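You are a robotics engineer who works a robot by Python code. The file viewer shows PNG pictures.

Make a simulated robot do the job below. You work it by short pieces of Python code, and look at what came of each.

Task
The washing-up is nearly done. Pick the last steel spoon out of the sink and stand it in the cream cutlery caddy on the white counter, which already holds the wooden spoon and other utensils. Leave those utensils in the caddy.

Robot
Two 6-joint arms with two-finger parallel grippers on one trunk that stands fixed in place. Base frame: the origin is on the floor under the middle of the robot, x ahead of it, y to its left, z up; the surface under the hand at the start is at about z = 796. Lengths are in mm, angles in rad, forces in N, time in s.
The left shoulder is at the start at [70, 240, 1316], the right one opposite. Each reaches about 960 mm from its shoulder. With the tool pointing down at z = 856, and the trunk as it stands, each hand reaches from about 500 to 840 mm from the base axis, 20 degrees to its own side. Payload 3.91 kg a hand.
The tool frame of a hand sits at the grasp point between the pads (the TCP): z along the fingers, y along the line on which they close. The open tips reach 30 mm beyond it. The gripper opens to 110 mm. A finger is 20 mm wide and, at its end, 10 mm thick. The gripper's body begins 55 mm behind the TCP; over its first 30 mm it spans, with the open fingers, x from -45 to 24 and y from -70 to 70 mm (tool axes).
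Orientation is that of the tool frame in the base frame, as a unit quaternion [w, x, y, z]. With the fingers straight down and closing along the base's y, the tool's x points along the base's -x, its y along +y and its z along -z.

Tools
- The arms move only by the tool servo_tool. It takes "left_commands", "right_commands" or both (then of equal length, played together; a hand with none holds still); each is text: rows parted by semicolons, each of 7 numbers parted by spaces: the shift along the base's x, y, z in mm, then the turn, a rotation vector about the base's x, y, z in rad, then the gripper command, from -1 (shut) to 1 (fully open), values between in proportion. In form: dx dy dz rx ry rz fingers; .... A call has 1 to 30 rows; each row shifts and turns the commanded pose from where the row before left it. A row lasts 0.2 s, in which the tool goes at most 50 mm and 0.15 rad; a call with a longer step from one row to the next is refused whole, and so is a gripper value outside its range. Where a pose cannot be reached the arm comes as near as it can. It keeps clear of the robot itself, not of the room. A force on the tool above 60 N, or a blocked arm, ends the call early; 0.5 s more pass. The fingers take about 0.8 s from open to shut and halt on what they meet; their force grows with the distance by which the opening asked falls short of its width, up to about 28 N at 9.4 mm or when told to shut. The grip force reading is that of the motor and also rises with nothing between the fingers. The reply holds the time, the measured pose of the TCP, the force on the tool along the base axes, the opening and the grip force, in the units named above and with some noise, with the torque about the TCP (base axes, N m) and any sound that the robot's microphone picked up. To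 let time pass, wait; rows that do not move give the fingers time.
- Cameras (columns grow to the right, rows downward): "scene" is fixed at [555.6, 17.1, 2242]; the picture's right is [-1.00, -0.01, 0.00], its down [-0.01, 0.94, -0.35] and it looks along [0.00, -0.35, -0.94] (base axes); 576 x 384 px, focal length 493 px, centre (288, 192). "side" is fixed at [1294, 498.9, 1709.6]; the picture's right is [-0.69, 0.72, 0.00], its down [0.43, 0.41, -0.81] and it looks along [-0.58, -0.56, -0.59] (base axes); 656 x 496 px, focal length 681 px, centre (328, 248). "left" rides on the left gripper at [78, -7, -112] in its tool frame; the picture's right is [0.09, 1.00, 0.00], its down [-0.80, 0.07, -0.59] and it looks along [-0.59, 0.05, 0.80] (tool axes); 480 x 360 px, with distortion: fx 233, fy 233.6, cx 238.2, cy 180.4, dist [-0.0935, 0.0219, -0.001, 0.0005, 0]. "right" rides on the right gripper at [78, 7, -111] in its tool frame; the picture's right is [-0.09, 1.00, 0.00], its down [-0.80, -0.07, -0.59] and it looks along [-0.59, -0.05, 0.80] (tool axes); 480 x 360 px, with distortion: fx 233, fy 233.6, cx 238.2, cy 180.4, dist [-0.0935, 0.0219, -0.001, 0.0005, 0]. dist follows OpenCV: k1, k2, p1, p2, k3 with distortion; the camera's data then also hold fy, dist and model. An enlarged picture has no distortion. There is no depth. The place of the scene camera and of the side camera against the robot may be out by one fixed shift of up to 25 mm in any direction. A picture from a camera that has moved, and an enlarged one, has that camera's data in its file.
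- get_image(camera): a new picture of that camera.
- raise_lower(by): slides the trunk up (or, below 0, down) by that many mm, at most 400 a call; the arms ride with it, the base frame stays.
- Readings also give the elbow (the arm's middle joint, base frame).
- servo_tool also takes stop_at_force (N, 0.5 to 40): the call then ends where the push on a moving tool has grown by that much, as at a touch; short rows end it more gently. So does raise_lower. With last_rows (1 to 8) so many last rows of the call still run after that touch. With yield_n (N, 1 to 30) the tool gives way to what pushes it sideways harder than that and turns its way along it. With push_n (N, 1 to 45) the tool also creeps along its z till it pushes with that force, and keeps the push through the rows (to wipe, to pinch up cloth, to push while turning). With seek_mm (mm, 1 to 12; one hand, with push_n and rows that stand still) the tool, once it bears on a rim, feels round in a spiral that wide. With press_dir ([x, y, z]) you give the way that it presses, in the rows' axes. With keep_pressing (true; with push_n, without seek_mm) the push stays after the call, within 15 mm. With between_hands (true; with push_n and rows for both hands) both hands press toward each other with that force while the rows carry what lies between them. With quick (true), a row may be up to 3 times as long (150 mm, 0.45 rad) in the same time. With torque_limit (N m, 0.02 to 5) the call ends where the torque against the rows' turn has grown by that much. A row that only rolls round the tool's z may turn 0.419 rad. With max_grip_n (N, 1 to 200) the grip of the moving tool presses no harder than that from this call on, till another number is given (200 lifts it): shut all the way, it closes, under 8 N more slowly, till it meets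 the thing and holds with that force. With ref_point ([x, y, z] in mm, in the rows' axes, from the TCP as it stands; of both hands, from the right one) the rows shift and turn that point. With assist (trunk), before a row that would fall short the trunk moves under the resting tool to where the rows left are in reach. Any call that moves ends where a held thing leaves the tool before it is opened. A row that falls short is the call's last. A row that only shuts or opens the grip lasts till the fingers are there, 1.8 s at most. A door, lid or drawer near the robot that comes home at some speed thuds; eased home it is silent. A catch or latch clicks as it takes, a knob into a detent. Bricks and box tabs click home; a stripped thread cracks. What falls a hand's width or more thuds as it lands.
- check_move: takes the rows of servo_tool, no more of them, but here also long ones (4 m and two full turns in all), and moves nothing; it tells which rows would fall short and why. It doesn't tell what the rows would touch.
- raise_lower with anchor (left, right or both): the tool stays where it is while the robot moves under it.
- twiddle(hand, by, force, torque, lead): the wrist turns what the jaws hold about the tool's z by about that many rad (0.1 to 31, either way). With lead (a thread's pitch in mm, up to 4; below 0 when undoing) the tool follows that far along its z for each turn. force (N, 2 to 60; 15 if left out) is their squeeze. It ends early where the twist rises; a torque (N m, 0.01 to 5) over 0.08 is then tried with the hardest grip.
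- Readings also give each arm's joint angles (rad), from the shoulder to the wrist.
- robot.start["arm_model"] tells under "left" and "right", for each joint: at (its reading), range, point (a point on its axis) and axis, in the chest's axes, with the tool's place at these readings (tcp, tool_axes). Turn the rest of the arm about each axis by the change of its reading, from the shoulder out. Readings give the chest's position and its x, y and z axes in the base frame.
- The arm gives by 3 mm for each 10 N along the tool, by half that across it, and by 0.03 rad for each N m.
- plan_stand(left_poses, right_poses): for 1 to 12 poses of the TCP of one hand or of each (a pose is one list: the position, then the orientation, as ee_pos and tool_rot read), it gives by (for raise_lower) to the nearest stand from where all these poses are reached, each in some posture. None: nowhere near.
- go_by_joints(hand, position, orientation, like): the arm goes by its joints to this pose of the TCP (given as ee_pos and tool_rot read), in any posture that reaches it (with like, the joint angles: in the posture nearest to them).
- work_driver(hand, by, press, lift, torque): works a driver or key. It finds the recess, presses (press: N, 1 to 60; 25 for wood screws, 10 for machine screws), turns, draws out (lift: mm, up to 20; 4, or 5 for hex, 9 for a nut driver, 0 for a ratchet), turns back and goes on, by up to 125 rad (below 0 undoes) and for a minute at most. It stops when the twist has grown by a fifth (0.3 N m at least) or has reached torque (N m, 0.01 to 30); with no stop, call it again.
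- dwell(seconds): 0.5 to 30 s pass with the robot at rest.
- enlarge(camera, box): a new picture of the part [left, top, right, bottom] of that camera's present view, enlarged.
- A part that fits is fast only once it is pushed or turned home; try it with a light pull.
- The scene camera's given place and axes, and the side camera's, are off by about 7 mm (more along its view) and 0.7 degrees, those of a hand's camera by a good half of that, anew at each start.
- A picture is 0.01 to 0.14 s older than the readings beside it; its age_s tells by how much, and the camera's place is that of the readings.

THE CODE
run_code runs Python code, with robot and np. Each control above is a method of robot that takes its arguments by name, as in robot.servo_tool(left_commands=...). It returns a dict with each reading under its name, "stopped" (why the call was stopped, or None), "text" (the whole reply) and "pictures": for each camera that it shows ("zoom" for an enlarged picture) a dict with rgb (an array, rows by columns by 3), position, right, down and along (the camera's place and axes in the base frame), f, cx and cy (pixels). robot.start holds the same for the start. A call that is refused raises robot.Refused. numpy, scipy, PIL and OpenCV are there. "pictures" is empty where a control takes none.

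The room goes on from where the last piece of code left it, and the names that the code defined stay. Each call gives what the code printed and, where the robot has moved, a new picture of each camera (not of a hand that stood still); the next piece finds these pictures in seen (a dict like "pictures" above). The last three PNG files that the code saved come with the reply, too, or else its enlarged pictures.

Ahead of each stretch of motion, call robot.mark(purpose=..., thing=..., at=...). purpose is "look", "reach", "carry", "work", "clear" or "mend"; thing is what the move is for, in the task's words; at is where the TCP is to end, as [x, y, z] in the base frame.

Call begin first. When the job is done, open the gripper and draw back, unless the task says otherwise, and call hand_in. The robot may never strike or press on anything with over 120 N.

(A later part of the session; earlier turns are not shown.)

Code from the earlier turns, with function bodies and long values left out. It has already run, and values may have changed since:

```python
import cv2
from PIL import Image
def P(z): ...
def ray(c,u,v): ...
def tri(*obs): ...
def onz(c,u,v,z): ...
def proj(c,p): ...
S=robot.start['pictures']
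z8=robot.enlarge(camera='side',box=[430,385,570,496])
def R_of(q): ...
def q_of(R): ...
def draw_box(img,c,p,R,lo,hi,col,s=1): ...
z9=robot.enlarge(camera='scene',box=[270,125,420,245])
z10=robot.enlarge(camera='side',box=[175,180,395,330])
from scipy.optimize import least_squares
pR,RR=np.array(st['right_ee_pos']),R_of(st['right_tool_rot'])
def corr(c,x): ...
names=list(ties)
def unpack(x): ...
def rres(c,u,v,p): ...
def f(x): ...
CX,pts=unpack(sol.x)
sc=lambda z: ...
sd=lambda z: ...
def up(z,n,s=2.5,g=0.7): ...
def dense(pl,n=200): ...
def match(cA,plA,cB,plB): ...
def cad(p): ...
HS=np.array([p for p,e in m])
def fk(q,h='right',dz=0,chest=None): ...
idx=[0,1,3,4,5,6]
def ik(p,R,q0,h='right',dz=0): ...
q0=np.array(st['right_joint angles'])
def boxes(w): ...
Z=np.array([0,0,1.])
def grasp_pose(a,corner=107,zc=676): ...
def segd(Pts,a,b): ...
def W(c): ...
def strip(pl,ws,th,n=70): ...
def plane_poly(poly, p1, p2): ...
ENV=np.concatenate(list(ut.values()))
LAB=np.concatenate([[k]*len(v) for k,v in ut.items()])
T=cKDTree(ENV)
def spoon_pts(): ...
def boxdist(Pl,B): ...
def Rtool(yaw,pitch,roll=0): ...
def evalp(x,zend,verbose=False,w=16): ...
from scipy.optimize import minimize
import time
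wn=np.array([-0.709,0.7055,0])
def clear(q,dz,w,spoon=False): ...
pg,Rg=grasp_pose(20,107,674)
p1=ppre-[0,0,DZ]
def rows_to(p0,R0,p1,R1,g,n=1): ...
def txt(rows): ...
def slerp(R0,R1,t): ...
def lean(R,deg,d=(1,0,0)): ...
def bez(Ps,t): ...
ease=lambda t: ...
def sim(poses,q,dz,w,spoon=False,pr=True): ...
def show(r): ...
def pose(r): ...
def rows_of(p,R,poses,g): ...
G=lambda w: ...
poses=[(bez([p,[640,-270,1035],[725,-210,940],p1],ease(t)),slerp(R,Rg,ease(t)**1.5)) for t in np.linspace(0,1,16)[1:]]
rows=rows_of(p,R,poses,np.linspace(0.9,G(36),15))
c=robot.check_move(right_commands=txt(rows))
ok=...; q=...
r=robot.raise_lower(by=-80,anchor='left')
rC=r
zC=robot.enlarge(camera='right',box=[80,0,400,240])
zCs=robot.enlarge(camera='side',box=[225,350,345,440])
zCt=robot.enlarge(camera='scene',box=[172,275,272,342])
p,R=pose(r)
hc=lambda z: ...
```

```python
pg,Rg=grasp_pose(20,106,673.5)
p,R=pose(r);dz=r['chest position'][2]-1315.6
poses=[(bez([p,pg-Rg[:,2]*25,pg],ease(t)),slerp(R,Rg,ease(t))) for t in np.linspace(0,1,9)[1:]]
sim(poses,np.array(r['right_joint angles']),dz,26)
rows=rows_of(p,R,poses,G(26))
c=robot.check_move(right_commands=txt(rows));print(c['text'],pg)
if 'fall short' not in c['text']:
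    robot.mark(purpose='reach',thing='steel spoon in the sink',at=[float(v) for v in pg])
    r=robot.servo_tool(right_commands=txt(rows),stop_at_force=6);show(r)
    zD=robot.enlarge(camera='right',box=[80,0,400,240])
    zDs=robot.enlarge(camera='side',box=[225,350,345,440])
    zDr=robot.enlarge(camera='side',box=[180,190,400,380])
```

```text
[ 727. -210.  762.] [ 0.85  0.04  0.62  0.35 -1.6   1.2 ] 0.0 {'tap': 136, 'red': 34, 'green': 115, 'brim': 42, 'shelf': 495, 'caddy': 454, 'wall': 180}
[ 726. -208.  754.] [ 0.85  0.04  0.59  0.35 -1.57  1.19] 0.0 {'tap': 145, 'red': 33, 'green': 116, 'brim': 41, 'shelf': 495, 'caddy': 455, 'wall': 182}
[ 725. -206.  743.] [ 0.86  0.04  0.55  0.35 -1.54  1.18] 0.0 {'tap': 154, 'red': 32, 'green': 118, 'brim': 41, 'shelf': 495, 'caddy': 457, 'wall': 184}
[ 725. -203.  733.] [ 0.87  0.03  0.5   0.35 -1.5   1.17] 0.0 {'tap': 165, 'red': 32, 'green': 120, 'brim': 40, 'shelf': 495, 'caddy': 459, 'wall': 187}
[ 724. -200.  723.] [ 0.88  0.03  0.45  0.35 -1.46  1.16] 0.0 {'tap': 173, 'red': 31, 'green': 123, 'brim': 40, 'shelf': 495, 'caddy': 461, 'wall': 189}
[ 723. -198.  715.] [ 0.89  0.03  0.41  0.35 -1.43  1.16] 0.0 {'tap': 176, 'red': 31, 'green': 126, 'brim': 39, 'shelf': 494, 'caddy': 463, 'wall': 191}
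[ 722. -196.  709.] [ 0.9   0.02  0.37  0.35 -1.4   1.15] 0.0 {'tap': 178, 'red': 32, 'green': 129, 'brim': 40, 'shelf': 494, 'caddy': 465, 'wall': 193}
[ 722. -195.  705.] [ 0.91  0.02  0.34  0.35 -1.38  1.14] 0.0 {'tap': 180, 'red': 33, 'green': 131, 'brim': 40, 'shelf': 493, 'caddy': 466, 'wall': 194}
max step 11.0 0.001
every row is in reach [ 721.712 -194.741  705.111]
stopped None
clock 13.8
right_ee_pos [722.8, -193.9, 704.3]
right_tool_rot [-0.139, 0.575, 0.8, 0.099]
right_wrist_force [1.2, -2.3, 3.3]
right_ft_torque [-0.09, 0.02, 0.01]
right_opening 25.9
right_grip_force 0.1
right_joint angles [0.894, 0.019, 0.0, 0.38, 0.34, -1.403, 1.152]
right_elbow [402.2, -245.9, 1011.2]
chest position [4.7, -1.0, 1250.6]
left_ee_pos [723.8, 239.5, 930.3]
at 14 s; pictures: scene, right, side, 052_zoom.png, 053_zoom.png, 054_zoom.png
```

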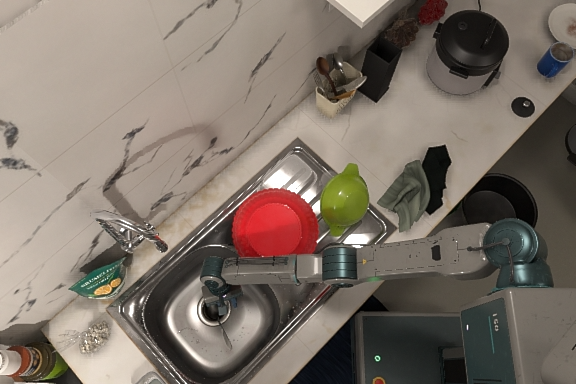

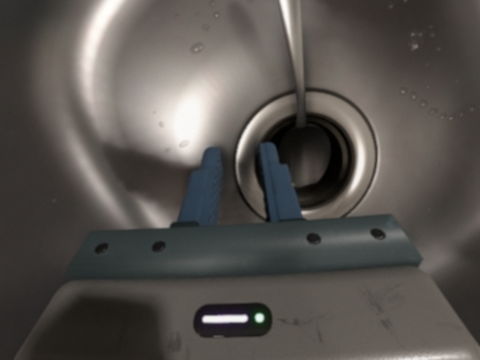

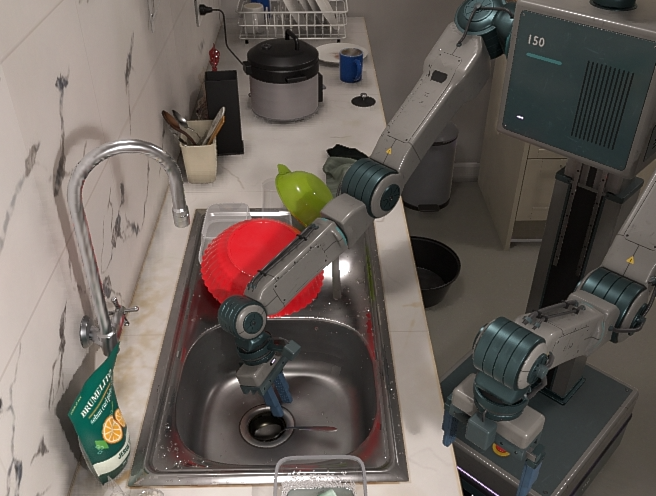

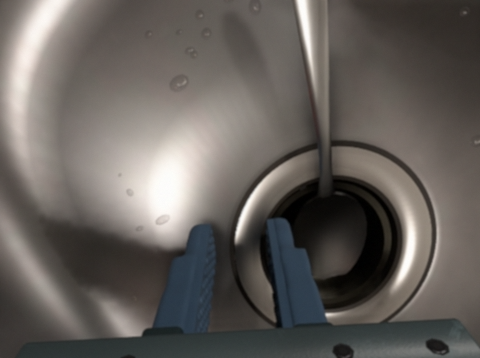

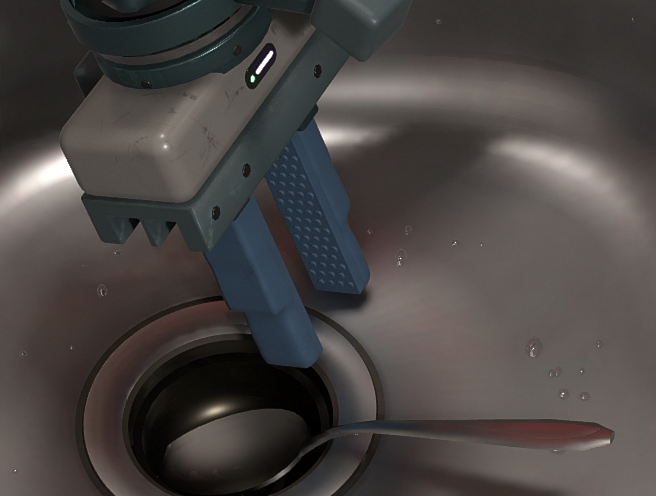

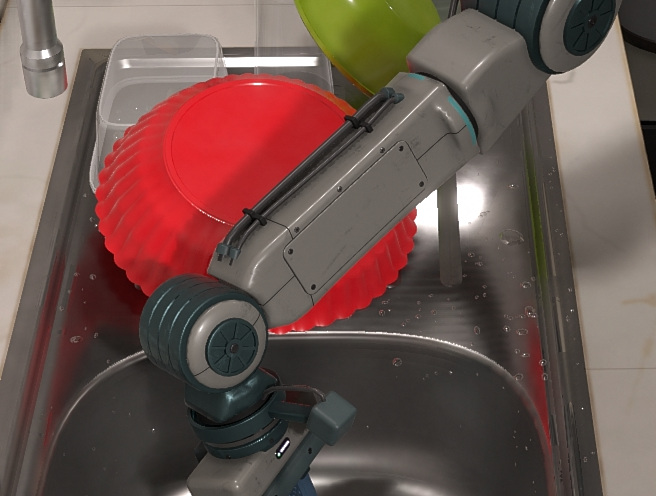

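```python
rD=r;SD=dict(seen)
zEs=robot.enlarge(camera='side',box=[233,380,343,463])
zEt=robot.enlarge(camera='scene',box=[172,292,268,356])
zE=robot.enlarge(camera='right',box=[130,0,430,225])
up(zEs,'ov_a',2,.65);up(zEt,'ov_b',2,.65);up(zE,'ov_c',2.5,.65);
```

```text
at 14 s; pictures: ov_a.png, ov_b.png, ov_c.png
```

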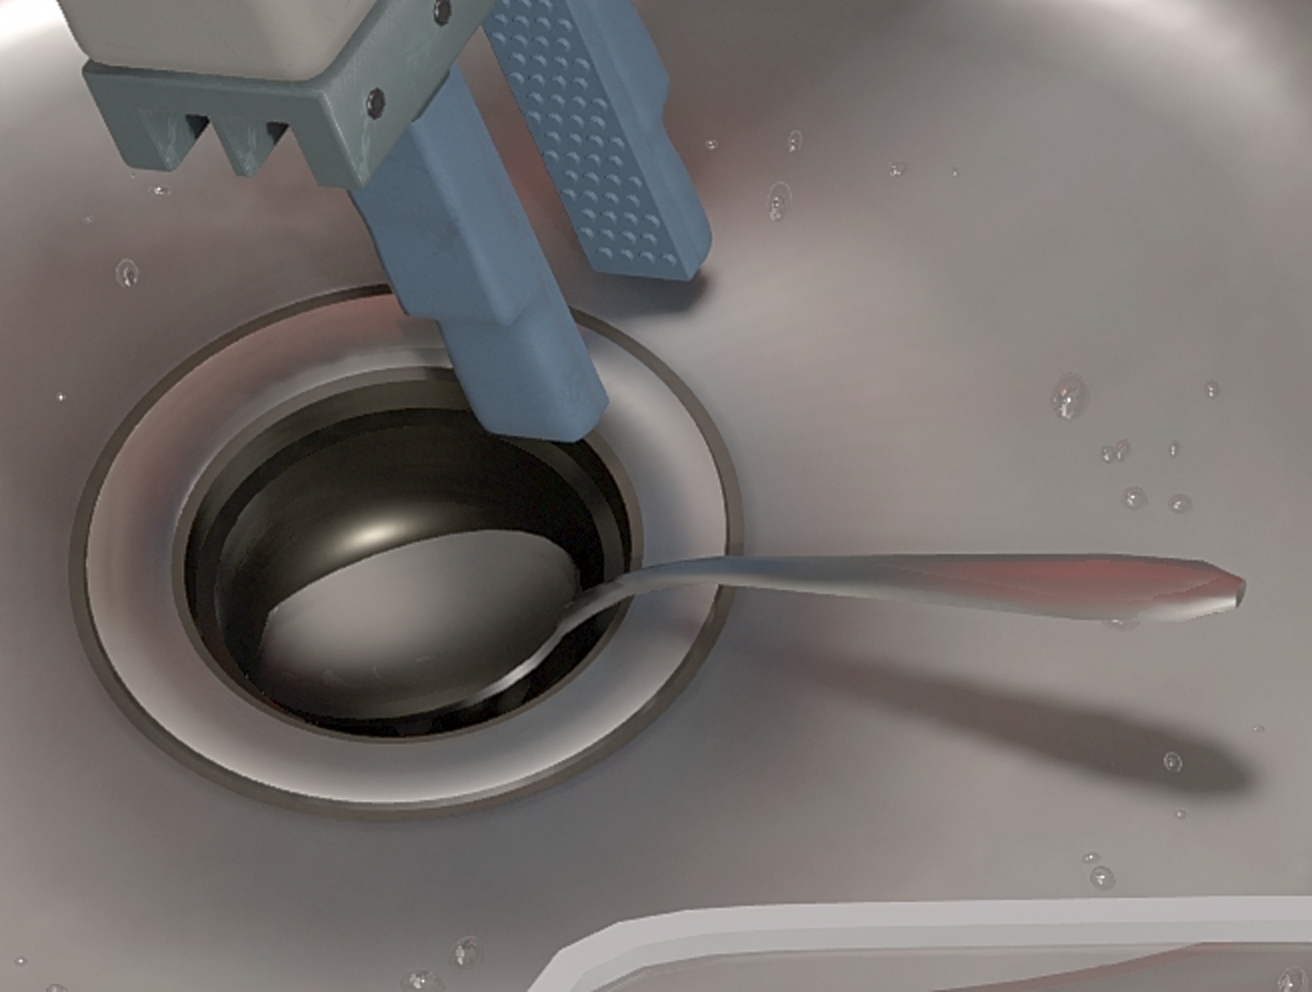

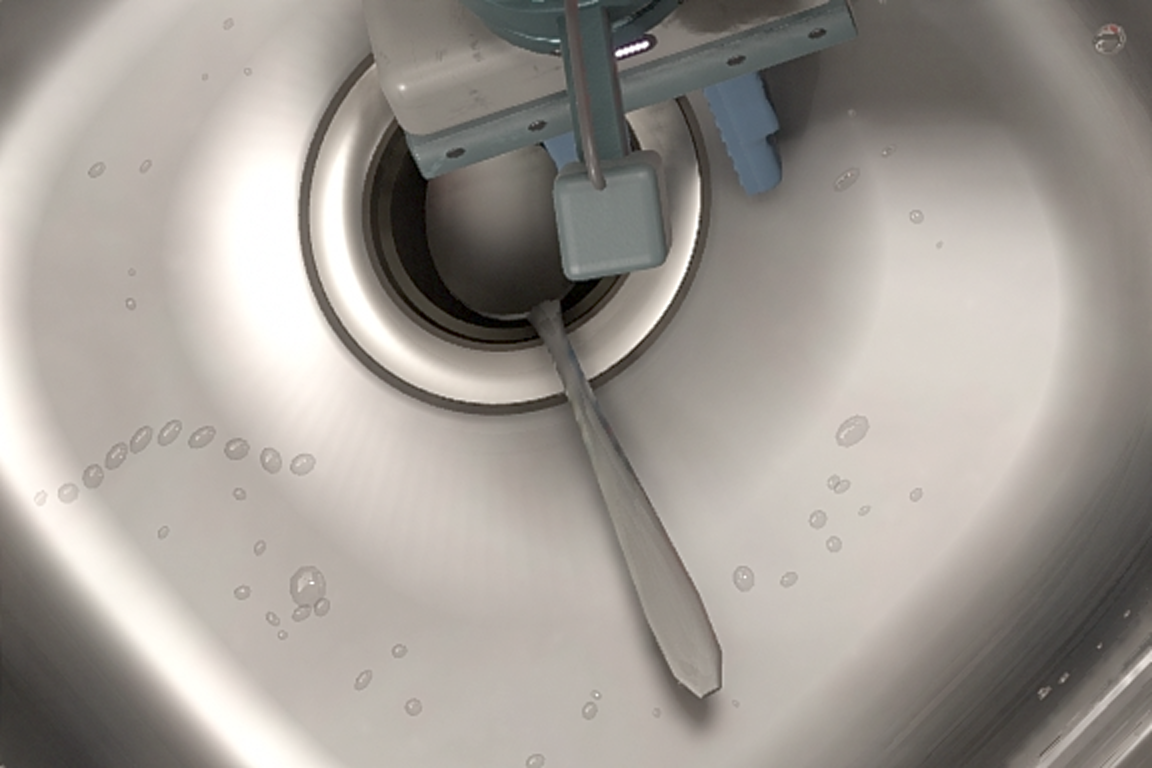

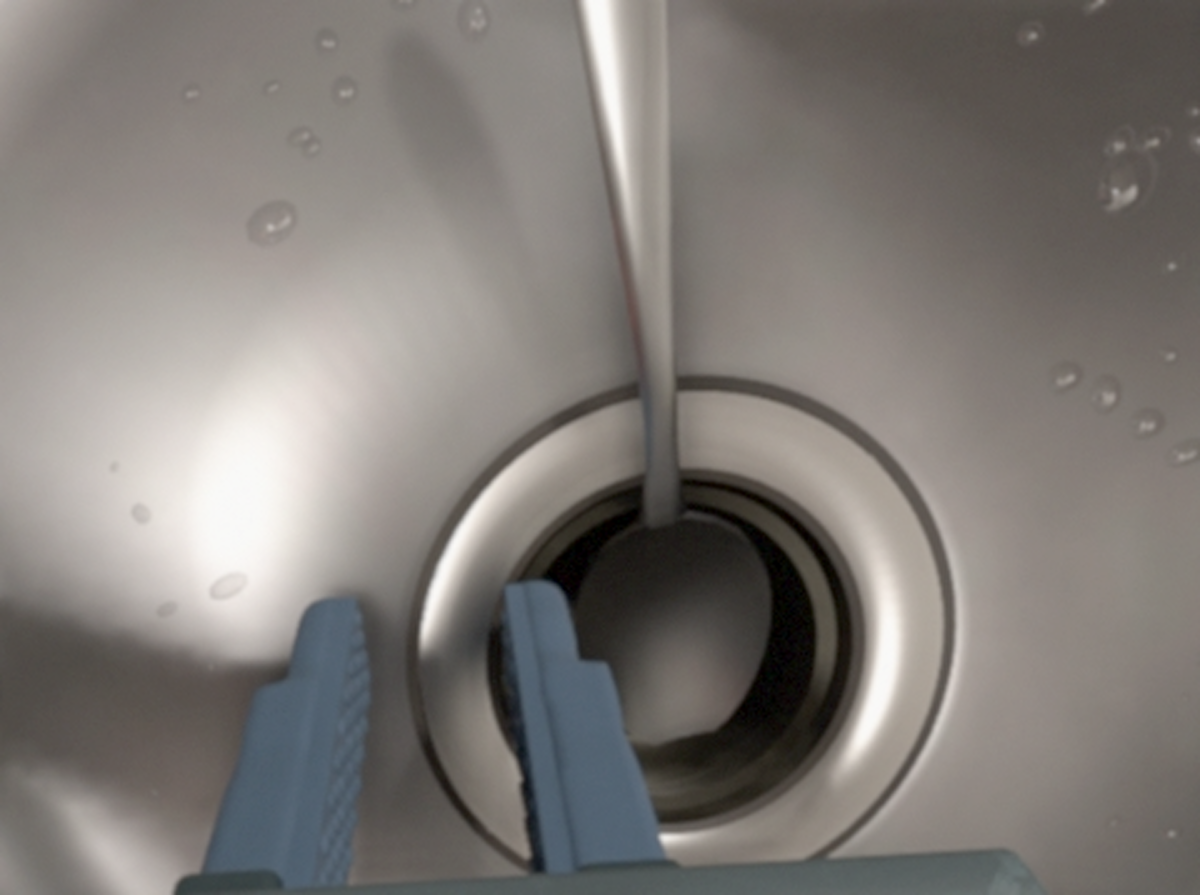

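```python
m=match(sd(zEs),np.array([(577,608),(640,578),(725,569),(820,572),(920,578),(1020,585),(1120,588),(1243,592)])/2,sc(zEt),np.array([(540,300),(545,314),(562,353),(580,398),(603,460),(630,525),(660,595),(690,660),(708,694),(712,702)])/2)
H2=np.array([p for p,e in m]);print(H2,[round(e,1) for p,e in m])
print(tri((sd(zEs),1243/2,592/2),(sc(zEt),709/2,694/2)),tri((sd(zEs),575/2,608/2),(sc(zEt),543/2,308/2)))
print(np.linalg.norm(H2-H2[-1],axis=1))
# calibrate the hand camera in the tool frame from fixed points
fx={'d1':tri((sc(zEt),852/2,431/2),(sd(zEs),1069/2,399/2))[0],'d3':tri((sc(zEt),743/2,578/2),(sd(zCs),1113/2,895/2))[0],'d4':tri((sc(zEt),818/2,519/2),(sd(zEs),1134/2,498/2))[0],
'd5':tri((sc(zEt),916/2,216/2),(sd(zEs),897/2,169/2))[0],'d2':tri((sc(zEt),846/2,179/2),(sd(zEs),779/2,203/2))[0],'d6':tri((sc(zEt),302/2,463/2),(sd(zEs),466/2,952/2))[0],'d7':tri((sc(zEt),916/2,494/2),(sd(zEs),1212/2,390/2))[0]}
print(fx)
def hcam(z,rr,x):
    p,R=pose(rr);return corr(z,np.r_[R@x[:3],R@x[3:6]])
pC,RC=pose(rC);pD,RD=pose(rD)
obs=[(zE,rD,272/2.5,221/2.5,fx['d1']),(zE,rD,474/2.5,18/2.5,fx['d3']),(zE,rD,344/2.5,89/2.5,fx['d4']),(zE,rD,140/2.5,513/2.5,fx['d5']),(zE,rD,228/2.5,585/2.5,fx['d2']),(zE,rD,1065/2.5,377/2.5,fx['d6']),(zE,rD,191/2.5,92/2.5,fx['d7']),
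(zC,rC,457/2,62/2,HS[-1]),(zC,rC,397/2,159/2,fx['d1']),(zC,rC,369/2,364/2,fx['d2']),(zC,rC,320/2,323/2,fx['d5']),(zC,rC,831/2,245/2,fx['d6']),(zC,rC,607/2,400/2,pts[names.index('drainC')]),
(zE,rD,503/2.5,584/2.5,pD+RD@[10,13,30]),(zE,rD,360/2.5,598/2.5,pD+RD@[10,-13,30])]
fh=lambda x:np.r_[np.concatenate([rres(hcam(z,rr,x),u,v,p) for z,rr,u,v,p in obs]),x[:3]/4,x[3:]/0.008]
s=least_squares(fh,np.zeros(6),x_scale='jac');HX=s.x;print(HX,np.abs(s.fun).max())
cE=hcam(zE,rD,HX)
img=up(zE,None,2.5,.65)
for h in H2: cv2.circle(img,tuple(int(x) for x in proj(cE,h)*2.5),3,(255,0,0),-1)
Image.fromarray(img).save('ov_c.png')
# bowl rim: left and right edges
mL=match(cE,np.array([(585,575),(610,540)])/2.5,sd(zEs),np.array([(270,610),(330,570),(420,540),(500,530),(555,542),(578,575)])/2)
mR=match(cE,np.array([(772,600),(762,555),(730,522)])/2.5,sd(zEs),np.array([(380,718),(460,703),(510,675),(560,630)])/2)
print(mL,mR)
```

```text
[[ 757.004 -152.97   667.348]
 [ 751.527 -143.474  677.798]
 [ 744.93  -130.718  684.936]
 [ 738.176 -116.466  690.375]
 [ 730.83  -101.751  694.936]
 [ 723.413  -87.336  698.954]
 [ 715.811  -73.218  703.495]
 [ 705.974  -56.407  708.078]] [np.float64(0.2), np.float64(0.1), np.float64(0.2), np.float64(0.2), np.float64(0.2), np.float64(0.2), np.float64(0.1), np.float64(0.3)]
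(array([705.913, -56.744, 707.787]), [0.1, 0.1]) (array([ 757.162, -153.48 ,  667.091]), [0.2, 0.2])
[116.565 102.823  87.036  70.409  53.354  36.661  20.01    0.   ]
{'d1': array([ 675.712, -122.984,  672.137]), 'd3': array([702.055, -86.525, 673.234]), 'd4': array([ 683.498, -101.057,  672.93 ]), 'd5': array([ 661.012, -177.107,  672.991]), 'd2': array([ 679.528, -186.393,  672.54 ]), 'd6': array([ 815.961, -113.922,  673.761]), 'd7': array([ 658.671, -107.381,  672.538])}
[ 4.185 -3.276  0.339 -0.009  0.003 -0.005] 1.178518539174167
[(array([ 747.409, -168.012,  661.315]), np.float64(0.0855896343948259)), (array([ 749.965, -160.139,  662.929]), np.float64(0.3262229220920318))] [(array([ 786.735, -163.635,  658.815]), np.float64(0.0011341090137683971)), (array([ 780.041, -155.465,  662.822]), np.float64(0.04413444472435099)), (array([ 770.137, -151.004,  667.59 ]), np.float64(0.025813703362843294))]
at 14 s; pictures: ov_c.png
```

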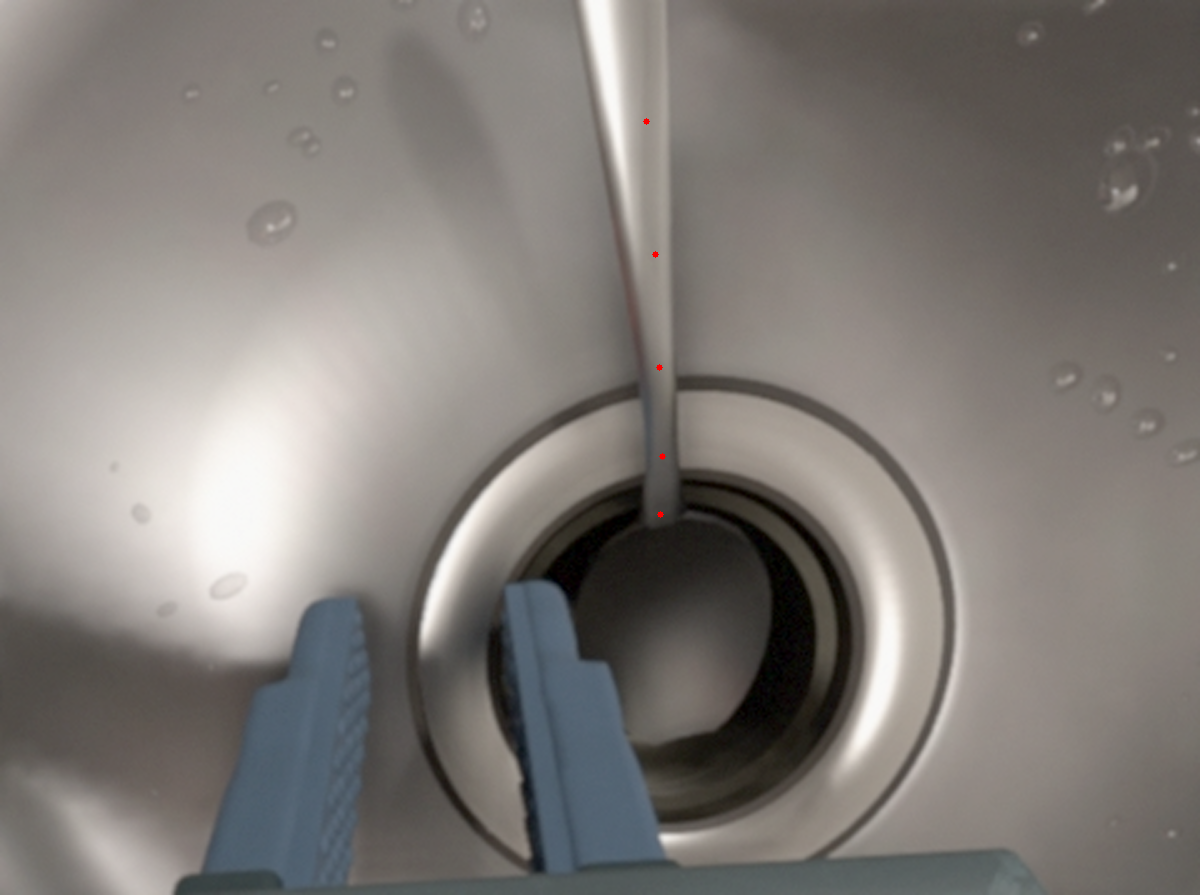

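```python
s2=H2[-1]-H2[0];s2[2]=0;s2/=np.linalg.norm(s2)
def frame(e,n):
    x=(e-n)/np.linalg.norm(e-n);y=np.cross(Z,x);y/=np.linalg.norm(y);return np.stack([x,y,np.cross(x,y)],1)
F1,F2=frame(HS[-1],HS[0]),frame(H2[-1],H2[0])
SL=(spoon_pts()-HS[-1])@F1
SW2=SL@F2.T+H2[-1]
d2=np.linalg.norm(H2-H2[-1],axis=1)[::-1]
hp=lambda d:np.array([np.interp(d,d2,H2[::-1,k]) for k in range(3)])
def grasp2(a,d=90,depth=8):
    a=np.radians(a);z=-np.cos(a)*Z+np.sin(a)*s2;x=np.cos(a)*s2+np.sin(a)*Z
    R=np.stack([x,np.cross(z,x),z],1)
    return hp(d)-R@[0,0,30-depth],R
for a in (25,30,35,40,45):
    p,R=grasp2(a)
    print('corner',(p+R@[-10,0,30]).round(1))
    for dz in(-120,-160,-200,-240,-280,-320,-360):
        q,e=ik(p,R,[.8,.1,0,.5,0,-1.4,1],dz=dz)
        _,_,J,_=fk(q,dz=dz)
        if e<1 and q[3]<0.6: print(a,dz,q[idx].round(2),'wrist',J[5].round(0),'elbow',J[3].round(0),clear(q,dz,30))
```

```text
corner [ 748.8 -138.1  672.1]
25 -160 [ 1.13 -0.04  0.15  0.38 -1.49  1.05] wrist [ 788. -212.  876.] elbow [ 449. -225.  998.] {'tap': 155, 'red': 50, 'green': 154, 'brim': 92, 'shelf': 520, 'caddy': 486, 'wall': 193}
25 -200 [ 1.02 -0.04  0.49  0.37 -1.7   1.13] wrist [ 788. -212.  876.] elbow [ 430. -224.  919.] {'tap': 155, 'red': 21, 'green': 119, 'brim': 49, 'shelf': 546, 'caddy': 482, 'wall': 193}
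corner [ 748.3 -137.2  671.7]
30 -200 [ 1.09 -0.02  0.31  0.46 -1.65  1.08] wrist [ 796. -227.  867.] elbow [ 444. -233.  945.] {'tap': 145, 'red': 19, 'green': 122, 'brim': 61, 'shelf': 536, 'caddy': 476, 'wall': 177}
30 -240 [ 1.05 -0.02  0.52  0.47 -1.8   1.15] wrist [ 796. -227.  867.] elbow [ 436. -232.  889.] {'tap': 145, 'red': 1, 'green': 103, 'brim': 26, 'shelf': 559, 'caddy': 476, 'wall': 177}
corner [ 747.9 -136.3  671.3]
35 -240 [ 1.11  0.    0.37  0.54 -1.76  1.11] wrist [ 803. -241.  857.] elbow [ 446. -240.  911.] {'tap': 138, 'red': -3, 'green': 104, 'brim': 35, 'shelf': 550, 'caddy': 470, 'wall': 162}
35 -280 [ 1.08  0.    0.53  0.56 -1.88  1.18] wrist [ 803. -241.  857.] elbow [ 442. -240.  862.] {'tap': 138, 'red': -15, 'green': 91, 'brim': 5, 'shelf': 573, 'caddy': 473, 'wall': 162}
corner [ 747.3 -135.3  671. ]
40 -280 [ 1.14  0.02  0.39  0.63 -1.85  1.14] wrist [ 810. -254.  846.] elbow [ 451. -247.  883.] {'tap': 133, 'red': -22, 'green': 90, 'brim': 14, 'shelf': 565, 'caddy': 466, 'wall': 148}
40 -320 [ 1.13  0.02  0.52  0.66 -1.95  1.22] wrist [ 810. -254.  846.] elbow [ 449. -247.  838.] {'tap': 133, 'red': -32, 'green': 82, 'brim': -10, 'shelf': 589, 'caddy': 471, 'wall': 148}
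corner [ 746.8 -134.4  670.9]
45 -320 [ 1.18  0.03  0.38  0.73 -1.92  1.18] wrist [ 816. -266.  833.] elbow [ 457. -254.  857.] {'tap': 131, 'red': -33, 'green': 79, 'brim': -2, 'shelf': 581, 'caddy': 464, 'wall': 135}
45 -360 [ 1.17  0.04  0.5   0.76 -2.    1.26] wrist [ 816. -266.  833.] elbow [ 456. -254.  816.] {'tap': 131, 'red': -41, 'green': 77, 'brim': -20, 'shelf': 605, 'caddy': 470, 'wall': 135}
at 14 s; pictures: none, as the robot has not moved
```

```python
t0=time.time()
for a in (30,38):
  p,R=grasp2(a);SP=(SW2-p)@R
  for zend in(825,840):
    for yaw in(0,20,45,90):
        best=None
        for pit,e0 in((a,(-4,5)),(a+6,(0,24)),(a-10,(-60,0))):
            s=minimize(lambda y:-evalp([y[0],y[1],yaw,y[2],y[3]],zend),[*e0,pit,0],method='Nelder-Mead',options=dict(maxfev=60,initial_simplex=np.array([*e0,pit,0])+np.r_[np.zeros((1,4)),np.eye(4)*4]))
            if (best is None or s.fun<best.fun) and s.x[0]>-68 and abs(s.x[1])<34:best=s
        y=best.x;print(a,zend,evalp([y[0],y[1],yaw,y[2],y[3]],zend,True))
print(time.time()-t0)
```

```text
30 825 {'x': array([-6., 10.,  0., 23., -2.]), 'hand': (np.float64(1.2), np.str_('slot')), 'spoon': (np.float64(5.5), np.str_('wood')), 'tip': array([ 16.,   8., 911.]), 'stip': array([ 43.,   5., 999.]), 'tcp': array([ 383., -838.,  923.])}
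30 825 {'x': array([-60.,  -2.,  20.,  23.,   3.]), 'hand': (np.float64(0.7), np.str_('caddy')), 'spoon': (np.float64(1.5), np.str_('fork')), 'tip': array([-40.,  -4., 911.]), 'stip': array([ -13.,  -10., 1000.]), 'tcp': array([ 420., -799.,  922.])}
30 825 {'x': array([-58.,  -0.,  45.,  22.,   2.]), 'hand': (np.float64(0.2), np.str_('caddy')), 'spoon': (np.float64(1.2), np.str_('fork')), 'tip': array([-42., -11., 911.]), 'stip': array([ -23.,  -27., 1001.]), 'tcp': array([ 415., -800.,  922.])}
30 825 {'x': array([-58.,  18.,  90.,  20., -12.]), 'hand': (np.float64(1.0), np.str_('spat')), 'spoon': (np.float64(0.9), np.str_('fork')), 'tip': array([-76.,   1., 910.]), 'stip': array([-95., -22., 998.]), 'tcp': array([ 410., -774.,  920.])}
30 840 {'x': array([ 3., 12.,  0., 14., -3.]), 'hand': (np.float64(10.2), np.str_('caddy')), 'spoon': (np.float64(8.8), np.str_('slot')), 'tip': array([ 10.,   7., 928.]), 'stip': array([  22.,    1., 1020.]), 'tcp': array([ 389., -833.,  935.])}
30 840 {'x': array([-0.,  7., 20., 37., -8.]), 'hand': (np.float64(1.0), np.str_('spat')), 'spoon': (np.float64(1.7), np.str_('slot')), 'tip': array([ 35., -18., 917.]), 'stip': array([ 75., -45., 996.]), 'tcp': array([ 383., -868.,  935.])}
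30 840 {'x': array([-63.,   9.,  45.,  15.,  -4.]), 'hand': (np.float64(4.9), np.str_('caddy')), 'spoon': (np.float64(2.2), np.str_('caddy')), 'tip': array([-62.,  -2., 928.]), 'stip': array([ -57.,  -17., 1019.]), 'tcp': array([ 421., -777.,  935.])}
30 840 {'x': array([-4.,  6., 90., 38., -1.]), 'hand': (np.float64(-3.9), np.str_('wood')), 'spoon': (np.float64(0.2), np.str_('wood')), 'tip': array([ -6., -36., 918.]), 'stip': array([ -8., -85., 997.]), 'tcp': array([ 394., -855.,  936.])}
38 825 {'x': array([-51., -10.,   0.,  24.,   4.]), 'hand': (np.float64(1.9), np.str_('fork')), 'spoon': (np.float64(1.8), np.str_('fork')), 'tip': array([-40.,  -4., 911.]), 'stip': array([ -23.,    2., 1004.]), 'tcp': array([ 427., -803.,  924.])}
38 825 {'x': array([-4.,  3., 20., 45., -6.]), 'hand': (np.float64(0.7), np.str_('spat')), 'spoon': (np.float64(2.3), np.str_('slot')), 'tip': array([ 32., -19., 902.]), 'stip': array([ 75., -44., 982.]), 'tcp': array([ 384., -869.,  923.])}
38 825 {'x': array([-57.,  -1.,  45.,  28.,   2.]), 'hand': (np.float64(1.0), np.str_('caddy')), 'spoon': (np.float64(1.3), np.str_('fork')), 'tip': array([-44., -10., 911.]), 'stip': array([ -26.,  -24., 1002.]), 'tcp': array([ 415., -799.,  925.])}
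38 825 {'x': array([ 7., 19., 90., 52.,  2.]), 'hand': (np.float64(1.5), np.str_('caddy')), 'spoon': (np.float64(1.7), np.str_('slot')), 'tip': array([ 10., -31., 897.]), 'stip': array([ 12., -89., 970.]), 'tcp': array([ 384., -868.,  920.])}
38 840 {'x': array([-63.,  -1.,   0.,  21.,   7.]), 'hand': (np.float64(7.4), np.str_('caddy')), 'spoon': (np.float64(6.1), np.str_('caddy')), 'tip': array([-58.,   9., 927.]), 'stip': array([ -46.,   19., 1019.]), 'tcp': array([ 429., -780.,  937.])}
38 840 {'x': array([ -3.,  13.,  20.,  42., -11.]), 'hand': (np.float64(5.4), np.str_('steel')), 'spoon': (np.float64(5.3), np.str_('slot')), 'tip': array([ 26., -13., 918.]), 'stip': array([ 62., -43., 999.]), 'tcp': array([ 385., -861.,  938.])}
38 840 {'x': array([-1.,  5., 45., 44., -6.]), 'hand': (np.float64(2.1), np.str_('caddy')), 'spoon': (np.float64(3.2), np.str_('steel')), 'tip': array([ 21., -28., 918.]), 'stip': array([ 48., -68., 998.]), 'tcp': array([ 390., -865.,  938.])}
38 840 {'x': array([ 3., 22., 90., 46.,  1.]), 'hand': (np.float64(3.4), np.str_('spat')), 'spoon': (np.float64(3.4), np.str_('slot')), 'tip': array([  4., -20., 917.]), 'stip': array([  4., -70., 996.]), 'tcp': array([ 378., -854.,  938.])}
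31.258202075958252
at 14 s; pictures: none, as the robot has not moved
```

```python
from scipy.optimize import differential_evolution
pg2,Rg2=grasp2(22,90,8);SP=(SW2-pg2)@Rg2
print(pg2,[(pg2+Rg2@[x,y,30]).round(1) for x in(-10,10) for y in(-23,0,23)])
for dz in(-125,-135,-145,-155):
    q,e=ik(pg2,Rg2,[.8,.1,0,.5,0,-1.4,1],dz=dz);print(dz,q[idx].round(2),round(e,1),clear(q,dz,30))
# clear plastic box on the drainer
print('box',tri((sc(z9),258/2,190/2),(sd(z10),212/2,203/2)),tri((sc(z9),368/2,305/2),(sd(z10),432/2,200/2)))
Esub=ENV[(ENV[:,2]>885)&(LAB!='block')]
def ev(x,zend,w=16):
    R=Rtool(*x[2:]);p=W([x[0],x[1],zend])[0]-R@SP[2]
    return min(boxdist((Esub-p)@R,boxes(w)[:8]).min(),T.query(SP[::2]@R.T+p)[0].min())
t0=time.time()
for zend in(825,832,840):
    s=differential_evolution(lambda x:-ev(x,zend),[(-25,15),(-15,20),(-2,20),(8,30),(-8,8)],popsize=8,maxiter=30,seed=1,polish=False)
    print(zend,evalp(s.x,zend,True))
    R=Rtool(*s.x[2:]);p=W([s.x[0],s.x[1],zend])[0]-R@SP[2]
    for dz in(0,100):
        for u in(0,100):
            q,e=ik(p+[0,0,u],R,[0.3,.8,0,1,1.2,-1.7,1.5],dz=dz);print('   ',dz,u,q[idx].round(2),round(e,1),clear(q,dz,6))
print(time.time()-t0)
```

```text
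[ 750.019 -140.399  703.994] [array([ 728.8, -149.4,  672.4]), array([ 749.1, -138.7,  672.4]), array([ 769.4, -127.9,  672.4]), array([ 720.1, -133. ,  679.9]), array([ 740.4, -122.3,  679.9]), array([ 760.8, -111.5,  679.9])]
-125 [ 1.11 -0.05  0.1   0.33 -1.38  1.04] 5.5 {'tap': 168, 'red': 71, 'green': 172, 'brim': 99, 'shelf': 511, 'caddy': 494, 'wall': 208}
-135 [ 1.12 -0.05  0.1   0.33 -1.4   1.04] 2.6 {'tap': 165, 'red': 67, 'green': 170, 'brim': 101, 'shelf': 513, 'caddy': 493, 'wall': 205}
-145 [ 1.11 -0.05  0.16  0.33 -1.45  1.06] 0.0 {'tap': 162, 'red': 60, 'green': 161, 'brim': 101, 'shelf': 518, 'caddy': 491, 'wall': 203}
-155 [ 1.05 -0.05  0.31  0.32 -1.53  1.09] 0.0 {'tap': 162, 'red': 48, 'green': 144, 'brim': 86, 'shelf': 527, 'caddy': 488, 'wall': 203}
box (array([ 520.765, -631.489,  849.553]), [2.6, 2.6]) (array([ 466.575, -567.214,  855.075]), [0.3, 0.3])
825 {'x': array([-10.,   2.,  -1.,  11.,   2.]), 'hand': (np.float64(2.1), np.str_('wood')), 'spoon': (np.float64(1.9), np.str_('wood')), 'tip': array([  5.,   6., 913.]), 'stip': array([  26.,   10., 1002.]), 'tcp': array([ 392., -830.,  919.])}
    0 0 [ 0.42  0.72  0.78 -0.67 -1.74  1.86] 0.0 {'tap': 493, 'red': 184, 'green': 33, 'brim': 382, 'shelf': 220, 'caddy': 2, 'wall': 31}
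    0 100 [ 0.36  0.85  1.07 -0.59 -1.91  1.68] 0.0 {'tap': 472, 'red': 243, 'green': 89, 'brim': 429, 'shelf': 139, 'caddy': 51, 'wall': 31}
    100 0 [ 0.71  0.61  0.1  -0.87 -1.4   2.18] 8.0 {'tap': 481, 'red': 184, 'green': 97, 'brim': 383, 'shelf': 218, 'caddy': 3, 'wall': 37}
    100 100 [ 0.42  0.72  0.78 -0.67 -1.74  1.86] 0.0 {'tap': 472, 'red': 243, 'green': 128, 'brim': 429, 'shelf': 139, 'caddy': 51, 'wall': 31}
832 {'x': array([-7.,  2.,  2., 16.,  2.]), 'hand': (np.float64(5.7), np.str_('caddy')), 'spoon': (np.float64(5.5), np.str_('wood')), 'tip': array([ 16.,   5., 918.]), 'stip': array([  44.,    6., 1006.]), 'tcp': array([ 385., -838.,  927.])}
    0 0 [ 0.34  0.78  0.91 -0.52 -1.73  1.81] 0.0 {'tap': 501, 'red': 204, 'green': 56, 'brim': 403, 'shelf': 206, 'caddy': 5, 'wall': 34}
    0 100 [ 0.29  0.91  1.15 -0.42 -1.9   1.68] 0.0 {'tap': 484, 'red': 258, 'green': 117, 'brim': 452, 'shelf': 124, 'caddy': 56, 'wall': 34}
    100 0 [ 0.53  0.65  0.41 -0.7  -1.46  2.03] 0.0 {'tap': 501, 'red': 204, 'green': 91, 'brim': 403, 'shelf': 206, 'caddy': 5, 'wall': 34}
    100 100 [ 0.34  0.78  0.91 -0.52 -1.73  1.81] 0.0 {'tap': 484, 'red': 258, 'green': 146, 'brim': 452, 'shelf': 124, 'caddy': 56, 'wall': 34}
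840 {'x': array([-2.,  2.,  3., 12.,  1.]), 'hand': (np.float64(9.3), np.str_('caddy')), 'spoon': (np.float64(9.5), np.str_('wood')), 'tip': array([ 15.,   3., 928.]), 'stip': array([  36.,    3., 1017.]), 'tcp': array([ 387., -838.,  934.])}
    0 0 [ 0.35  0.76  0.89 -0.61 -1.74  1.79] 0.0 {'tap': 498, 'red': 197, 'green': 49, 'brim': 396, 'shelf': 204, 'caddy': 9, 'wall': 32}
    0 100 [ 0.3   0.9   1.14 -0.52 -1.9   1.63] 0.0 {'tap': 480, 'red': 258, 'green': 110, 'brim': 445, 'shelf': 123, 'caddy': 60, 'wall': 32}
    100 0 [ 0.58  0.64  0.34 -0.8  -1.46  2.04] 0.0 {'tap': 498, 'red': 197, 'green': 90, 'brim': 396, 'shelf': 204, 'caddy': 9, 'wall': 32}
    100 100 [ 0.35  0.76  0.89 -0.61 -1.74  1.79] 0.0 {'tap': 480, 'red': 258, 'green': 140, 'brim': 445, 'shelf': 123, 'caddy': 60, 'wall': 32}
15.582632541656494
at 14 s; pictures: none, as the robot has not moved
```

```python
p,R=pose(r);dz=r['chest position'][2]-1315.6
pm=pg2+np.array([-24,-4,50])
poses=[(bez([p,p+[0,0,38],pm],ease(t)),slerp(R,Rg2,ease(t))) for t in np.linspace(0,1,6)[1:]]
q=sim(poses,np.array(r['right_joint angles']),dz,30)
sim([poses[-1]],q,-175,30)
rows=rows_of(p,R,poses,G(32))
c=robot.check_move(right_commands=txt(rows));print(c['text'])
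if 'fall short' not in c['text']:
    robot.mark(purpose='mend',thing='steel spoon, slid into the drain mouth',at=[float(v) for v in pg2])
    r=robot.servo_tool(right_commands=txt(rows));show(r)
    if r['stopped'] is None:
        r=robot.raise_lower(by=-100,anchor='both');show(r)
    zF=robot.enlarge(camera='right',box=[130,0,430,225]);zFs=robot.enlarge(camera='side',box=[233,370,343,453])
    for nm,z,c in(('a',zF,hcam(zF,r,HX)),('b',zFs,sd(zFs))):
        img=up(z,None,2,.7)
        for h in H2: cv2.circle(img,tuple(int(x) for x in proj(c,h)*2),3,(255,0,0),-1)
        Image.fromarray(img).save(f'ov_{nm}.png')
```

```text
[ 723. -193.  714.] [ 0.91  0.02  0.37  0.34 -1.42  1.13] 0.0 {'tap': 176, 'red': 35, 'green': 132, 'brim': 44, 'shelf': 495, 'caddy': 467, 'wall': 194}
[ 723. -187.  729.] [ 0.9   0.01  0.44  0.34 -1.48  1.12] 0.0 {'tap': 168, 'red': 43, 'green': 134, 'brim': 51, 'shelf': 497, 'caddy': 469, 'wall': 195}
[ 724. -174.  742.] [ 0.9  -0.    0.46  0.33 -1.53  1.11] 0.0 {'tap': 156, 'red': 56, 'green': 141, 'brim': 64, 'shelf': 500, 'caddy': 476, 'wall': 201}
[ 725. -157.  750.] [ 0.92 -0.03  0.46  0.32 -1.54  1.09] 0.0 {'tap': 151, 'red': 72, 'green': 153, 'brim': 79, 'shelf': 503, 'caddy': 485, 'wall': 210}
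[ 726. -144.  754.] [ 0.93 -0.04  0.44  0.32 -1.54  1.08] 0.0 {'tap': 150, 'red': 83, 'green': 163, 'brim': 90, 'shelf': 505, 'caddy': 492, 'wall': 217}
[ 726. -144.  754.] [ 0.89 -0.05  0.83  0.33 -1.87  1.2 ] 0.0 {'tap': 150, 'red': 33, 'green': 114, 'brim': 62, 'shelf': 547, 'caddy': 487, 'wall': 217}
max step 19.1 0.044
every row is in reach
stopped None
clock 15.2
right_ee_pos [724.1, -144.7, 752.9]
right_tool_rot [-0.166, 0.506, 0.84, 0.101]
right_wrist_force [-0.4, 0.5, -1.0]
right_ft_torque [0.01, 0.01, 0.0]
right_opening 31.9
right_grip_force 0.0
right_joint angles [0.895, -0.042, 0.0, 0.51, 0.325, -1.576, 1.094]
right_elbow [400.6, -226.5, 1009.8]
chest position [5.3, -0.5, 1250.5]
left_ee_pos [724.7, 241.1, 930.8]
stopped None
clock 15.8
right_ee_pos [724.1, -144.6, 753.8]
right_tool_rot [-0.166, 0.506, 0.84, 0.101]
right_wrist_force [0.1, 0.4, -0.3]
right_ft_torque [-0.03, 0.03, 0.02]
right_opening 31.9
right_grip_force 0.0
right_joint angles [0.89, -0.042, 0.0, 0.536, 0.326, -1.593, 1.1]
right_elbow [399.3, -224.1, 1002.1]
chest position [5.2, -0.1, 1245.0]
left_ee_pos [725.1, 241.1, 930.6]
at 16 s; pictures: scene, right, side, ov_a.png, ov_b.png
```

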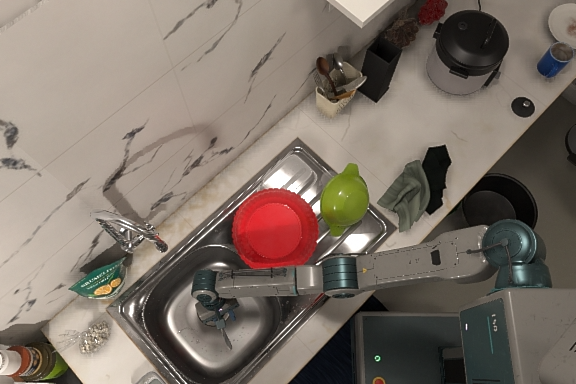

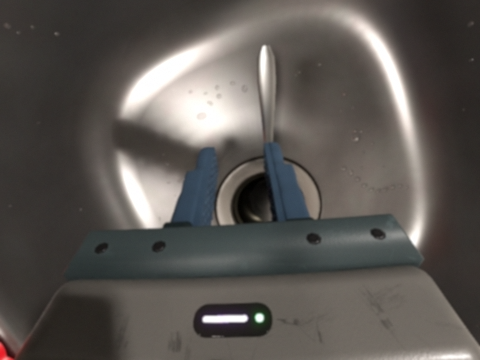

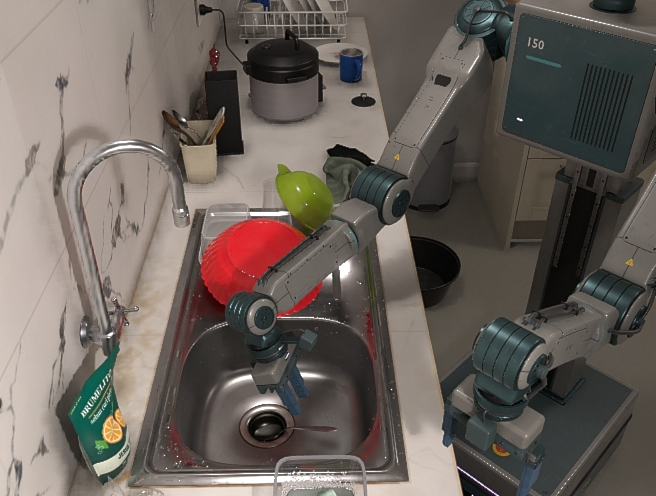

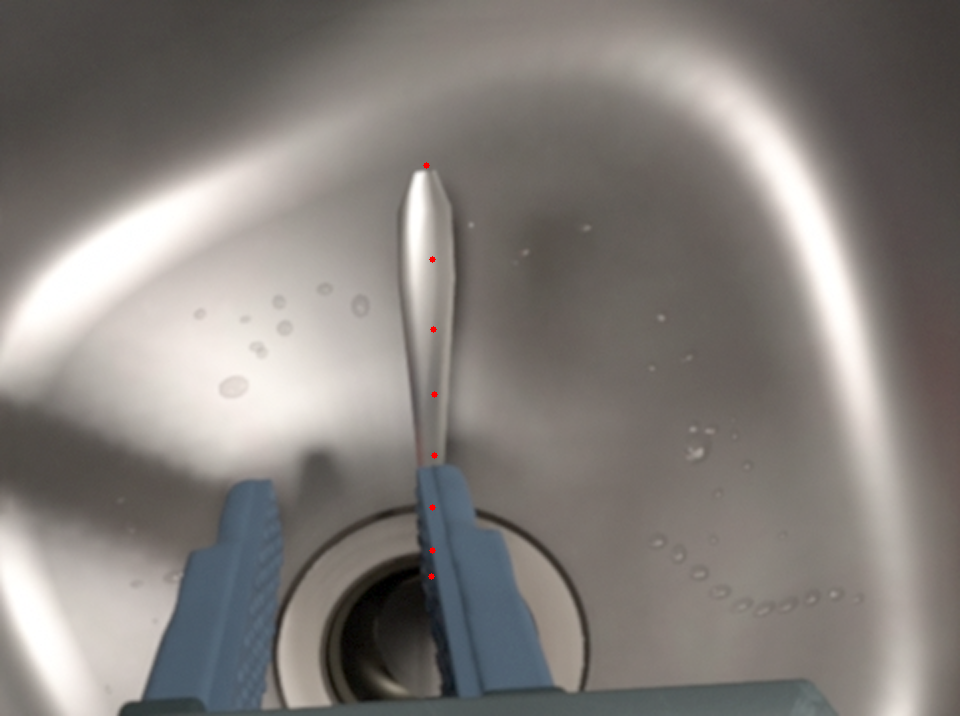

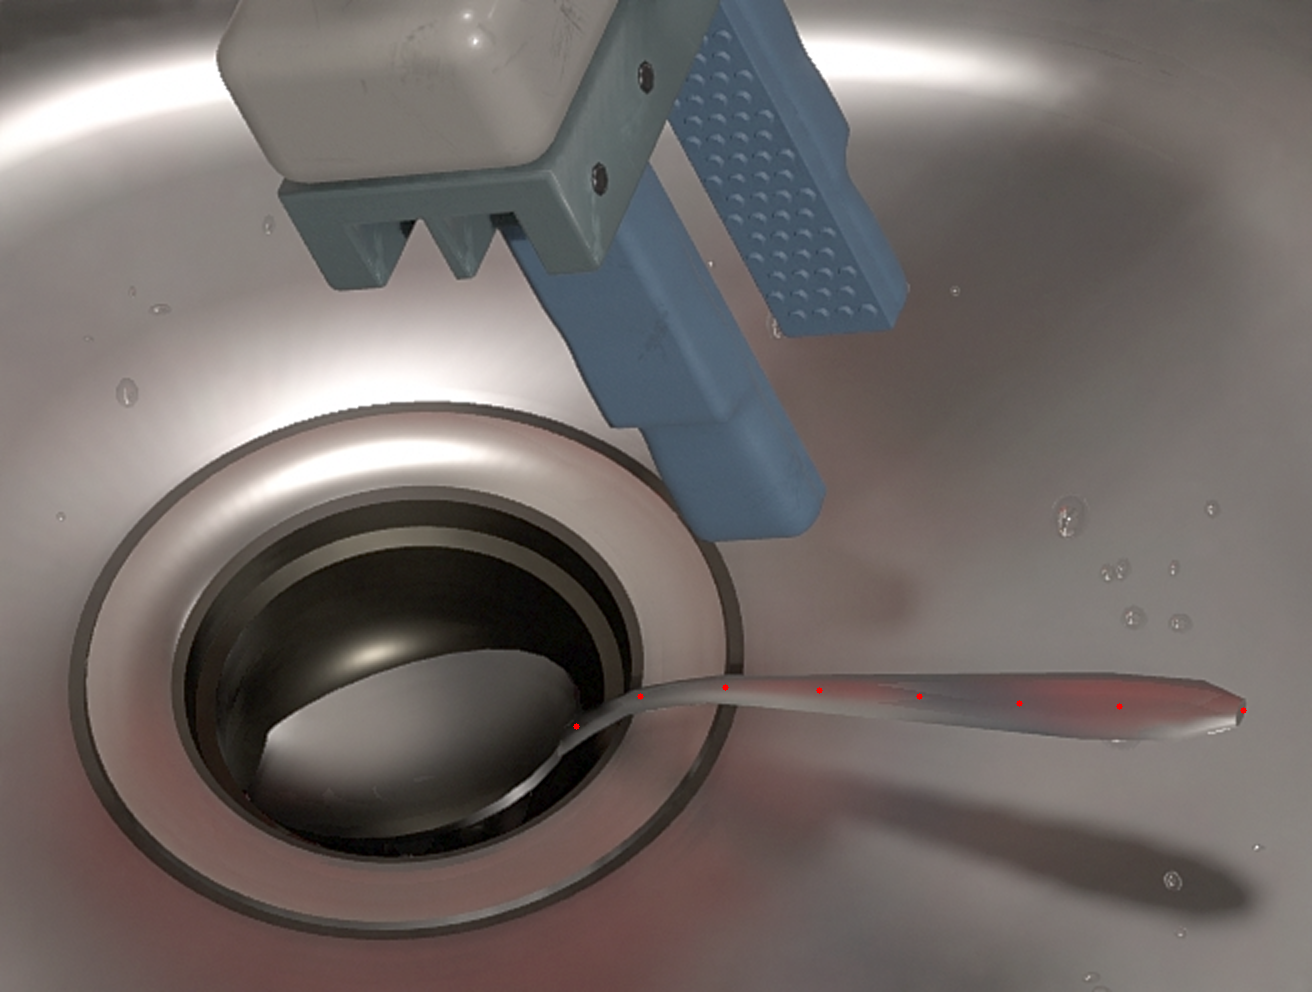

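```python
print(r['text'])
Lc=corr(S['left'],CX['left'])
e1,e2=onz(sd(z8),121/2,0,798),onz(sd(z8),325/2,990/2,798);print(e1,e2,onz(Lc,290,183,798),onz(Lc,200,80,798))
pl=np.array(r['left_ee_pos']);Rl=R_of(r['left_tool_rot'])
for x in(-10,10):
    for y in(-65,-55): print((pl+Rl@[x,y,30]).round(1),((pl+Rl@[x,y,30]-e2)@wn).round(1))
```

```text
clock: 15.8
left_ee_pos: [725.1, 241.1, 930.6]
left_tool_rot: [-0.001, 0.0, 1.0, 0.001]
left_wrist_force: [0.0, -1.2, 0.0]
left_ft_torque: [0.06, 0.0, -0.01]
left_opening: 110.0
left_grip_force: 0.0
left_joint angles: [0.833, 0.0, 0.0, 1.187, -0.002, -2.018, 0.0]
left_elbow: [389.0, 238.8, 986.7]
left hand out of reach, approached as far as the arm can: row 1
right_ee_pos: [724.1, -144.6, 753.8]
right_tool_rot: [-0.166, 0.506, 0.84, 0.101]
right_wrist_force: [0.1, 0.4, -0.3]
right_ft_torque: [-0.03, 0.03, 0.02]
right_opening: 31.9
right_grip_force: 0.0
right_joint angles: [0.89, -0.042, 0.0, 0.536, 0.326, -1.593, 1.1]
right_elbow: [399.3, -224.1, 1002.1]
trunk travel left (down, up): [-740.0, 200.0]
chest position: [5.2, -0.1, 1245.0]
chest axes: [[1.0, 0.0, -0.0044], [0.0, 1.0, -0.0001], [0.0044, 0.0001, 1.0]]
[562.211  57.406 798.   ] [719.223 214.412 798.   ] [824.631 318.236 798.   ] [705.292 200.67  798.   ]
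[735.  176.2 900.5] -38.2
[735.  186.2 900.5] -31.1
[715.  176.2 900.5] -24.0
[715.  186.2 900.5] -17.0
at 16 s; pictures: none, as the robot has not moved
```

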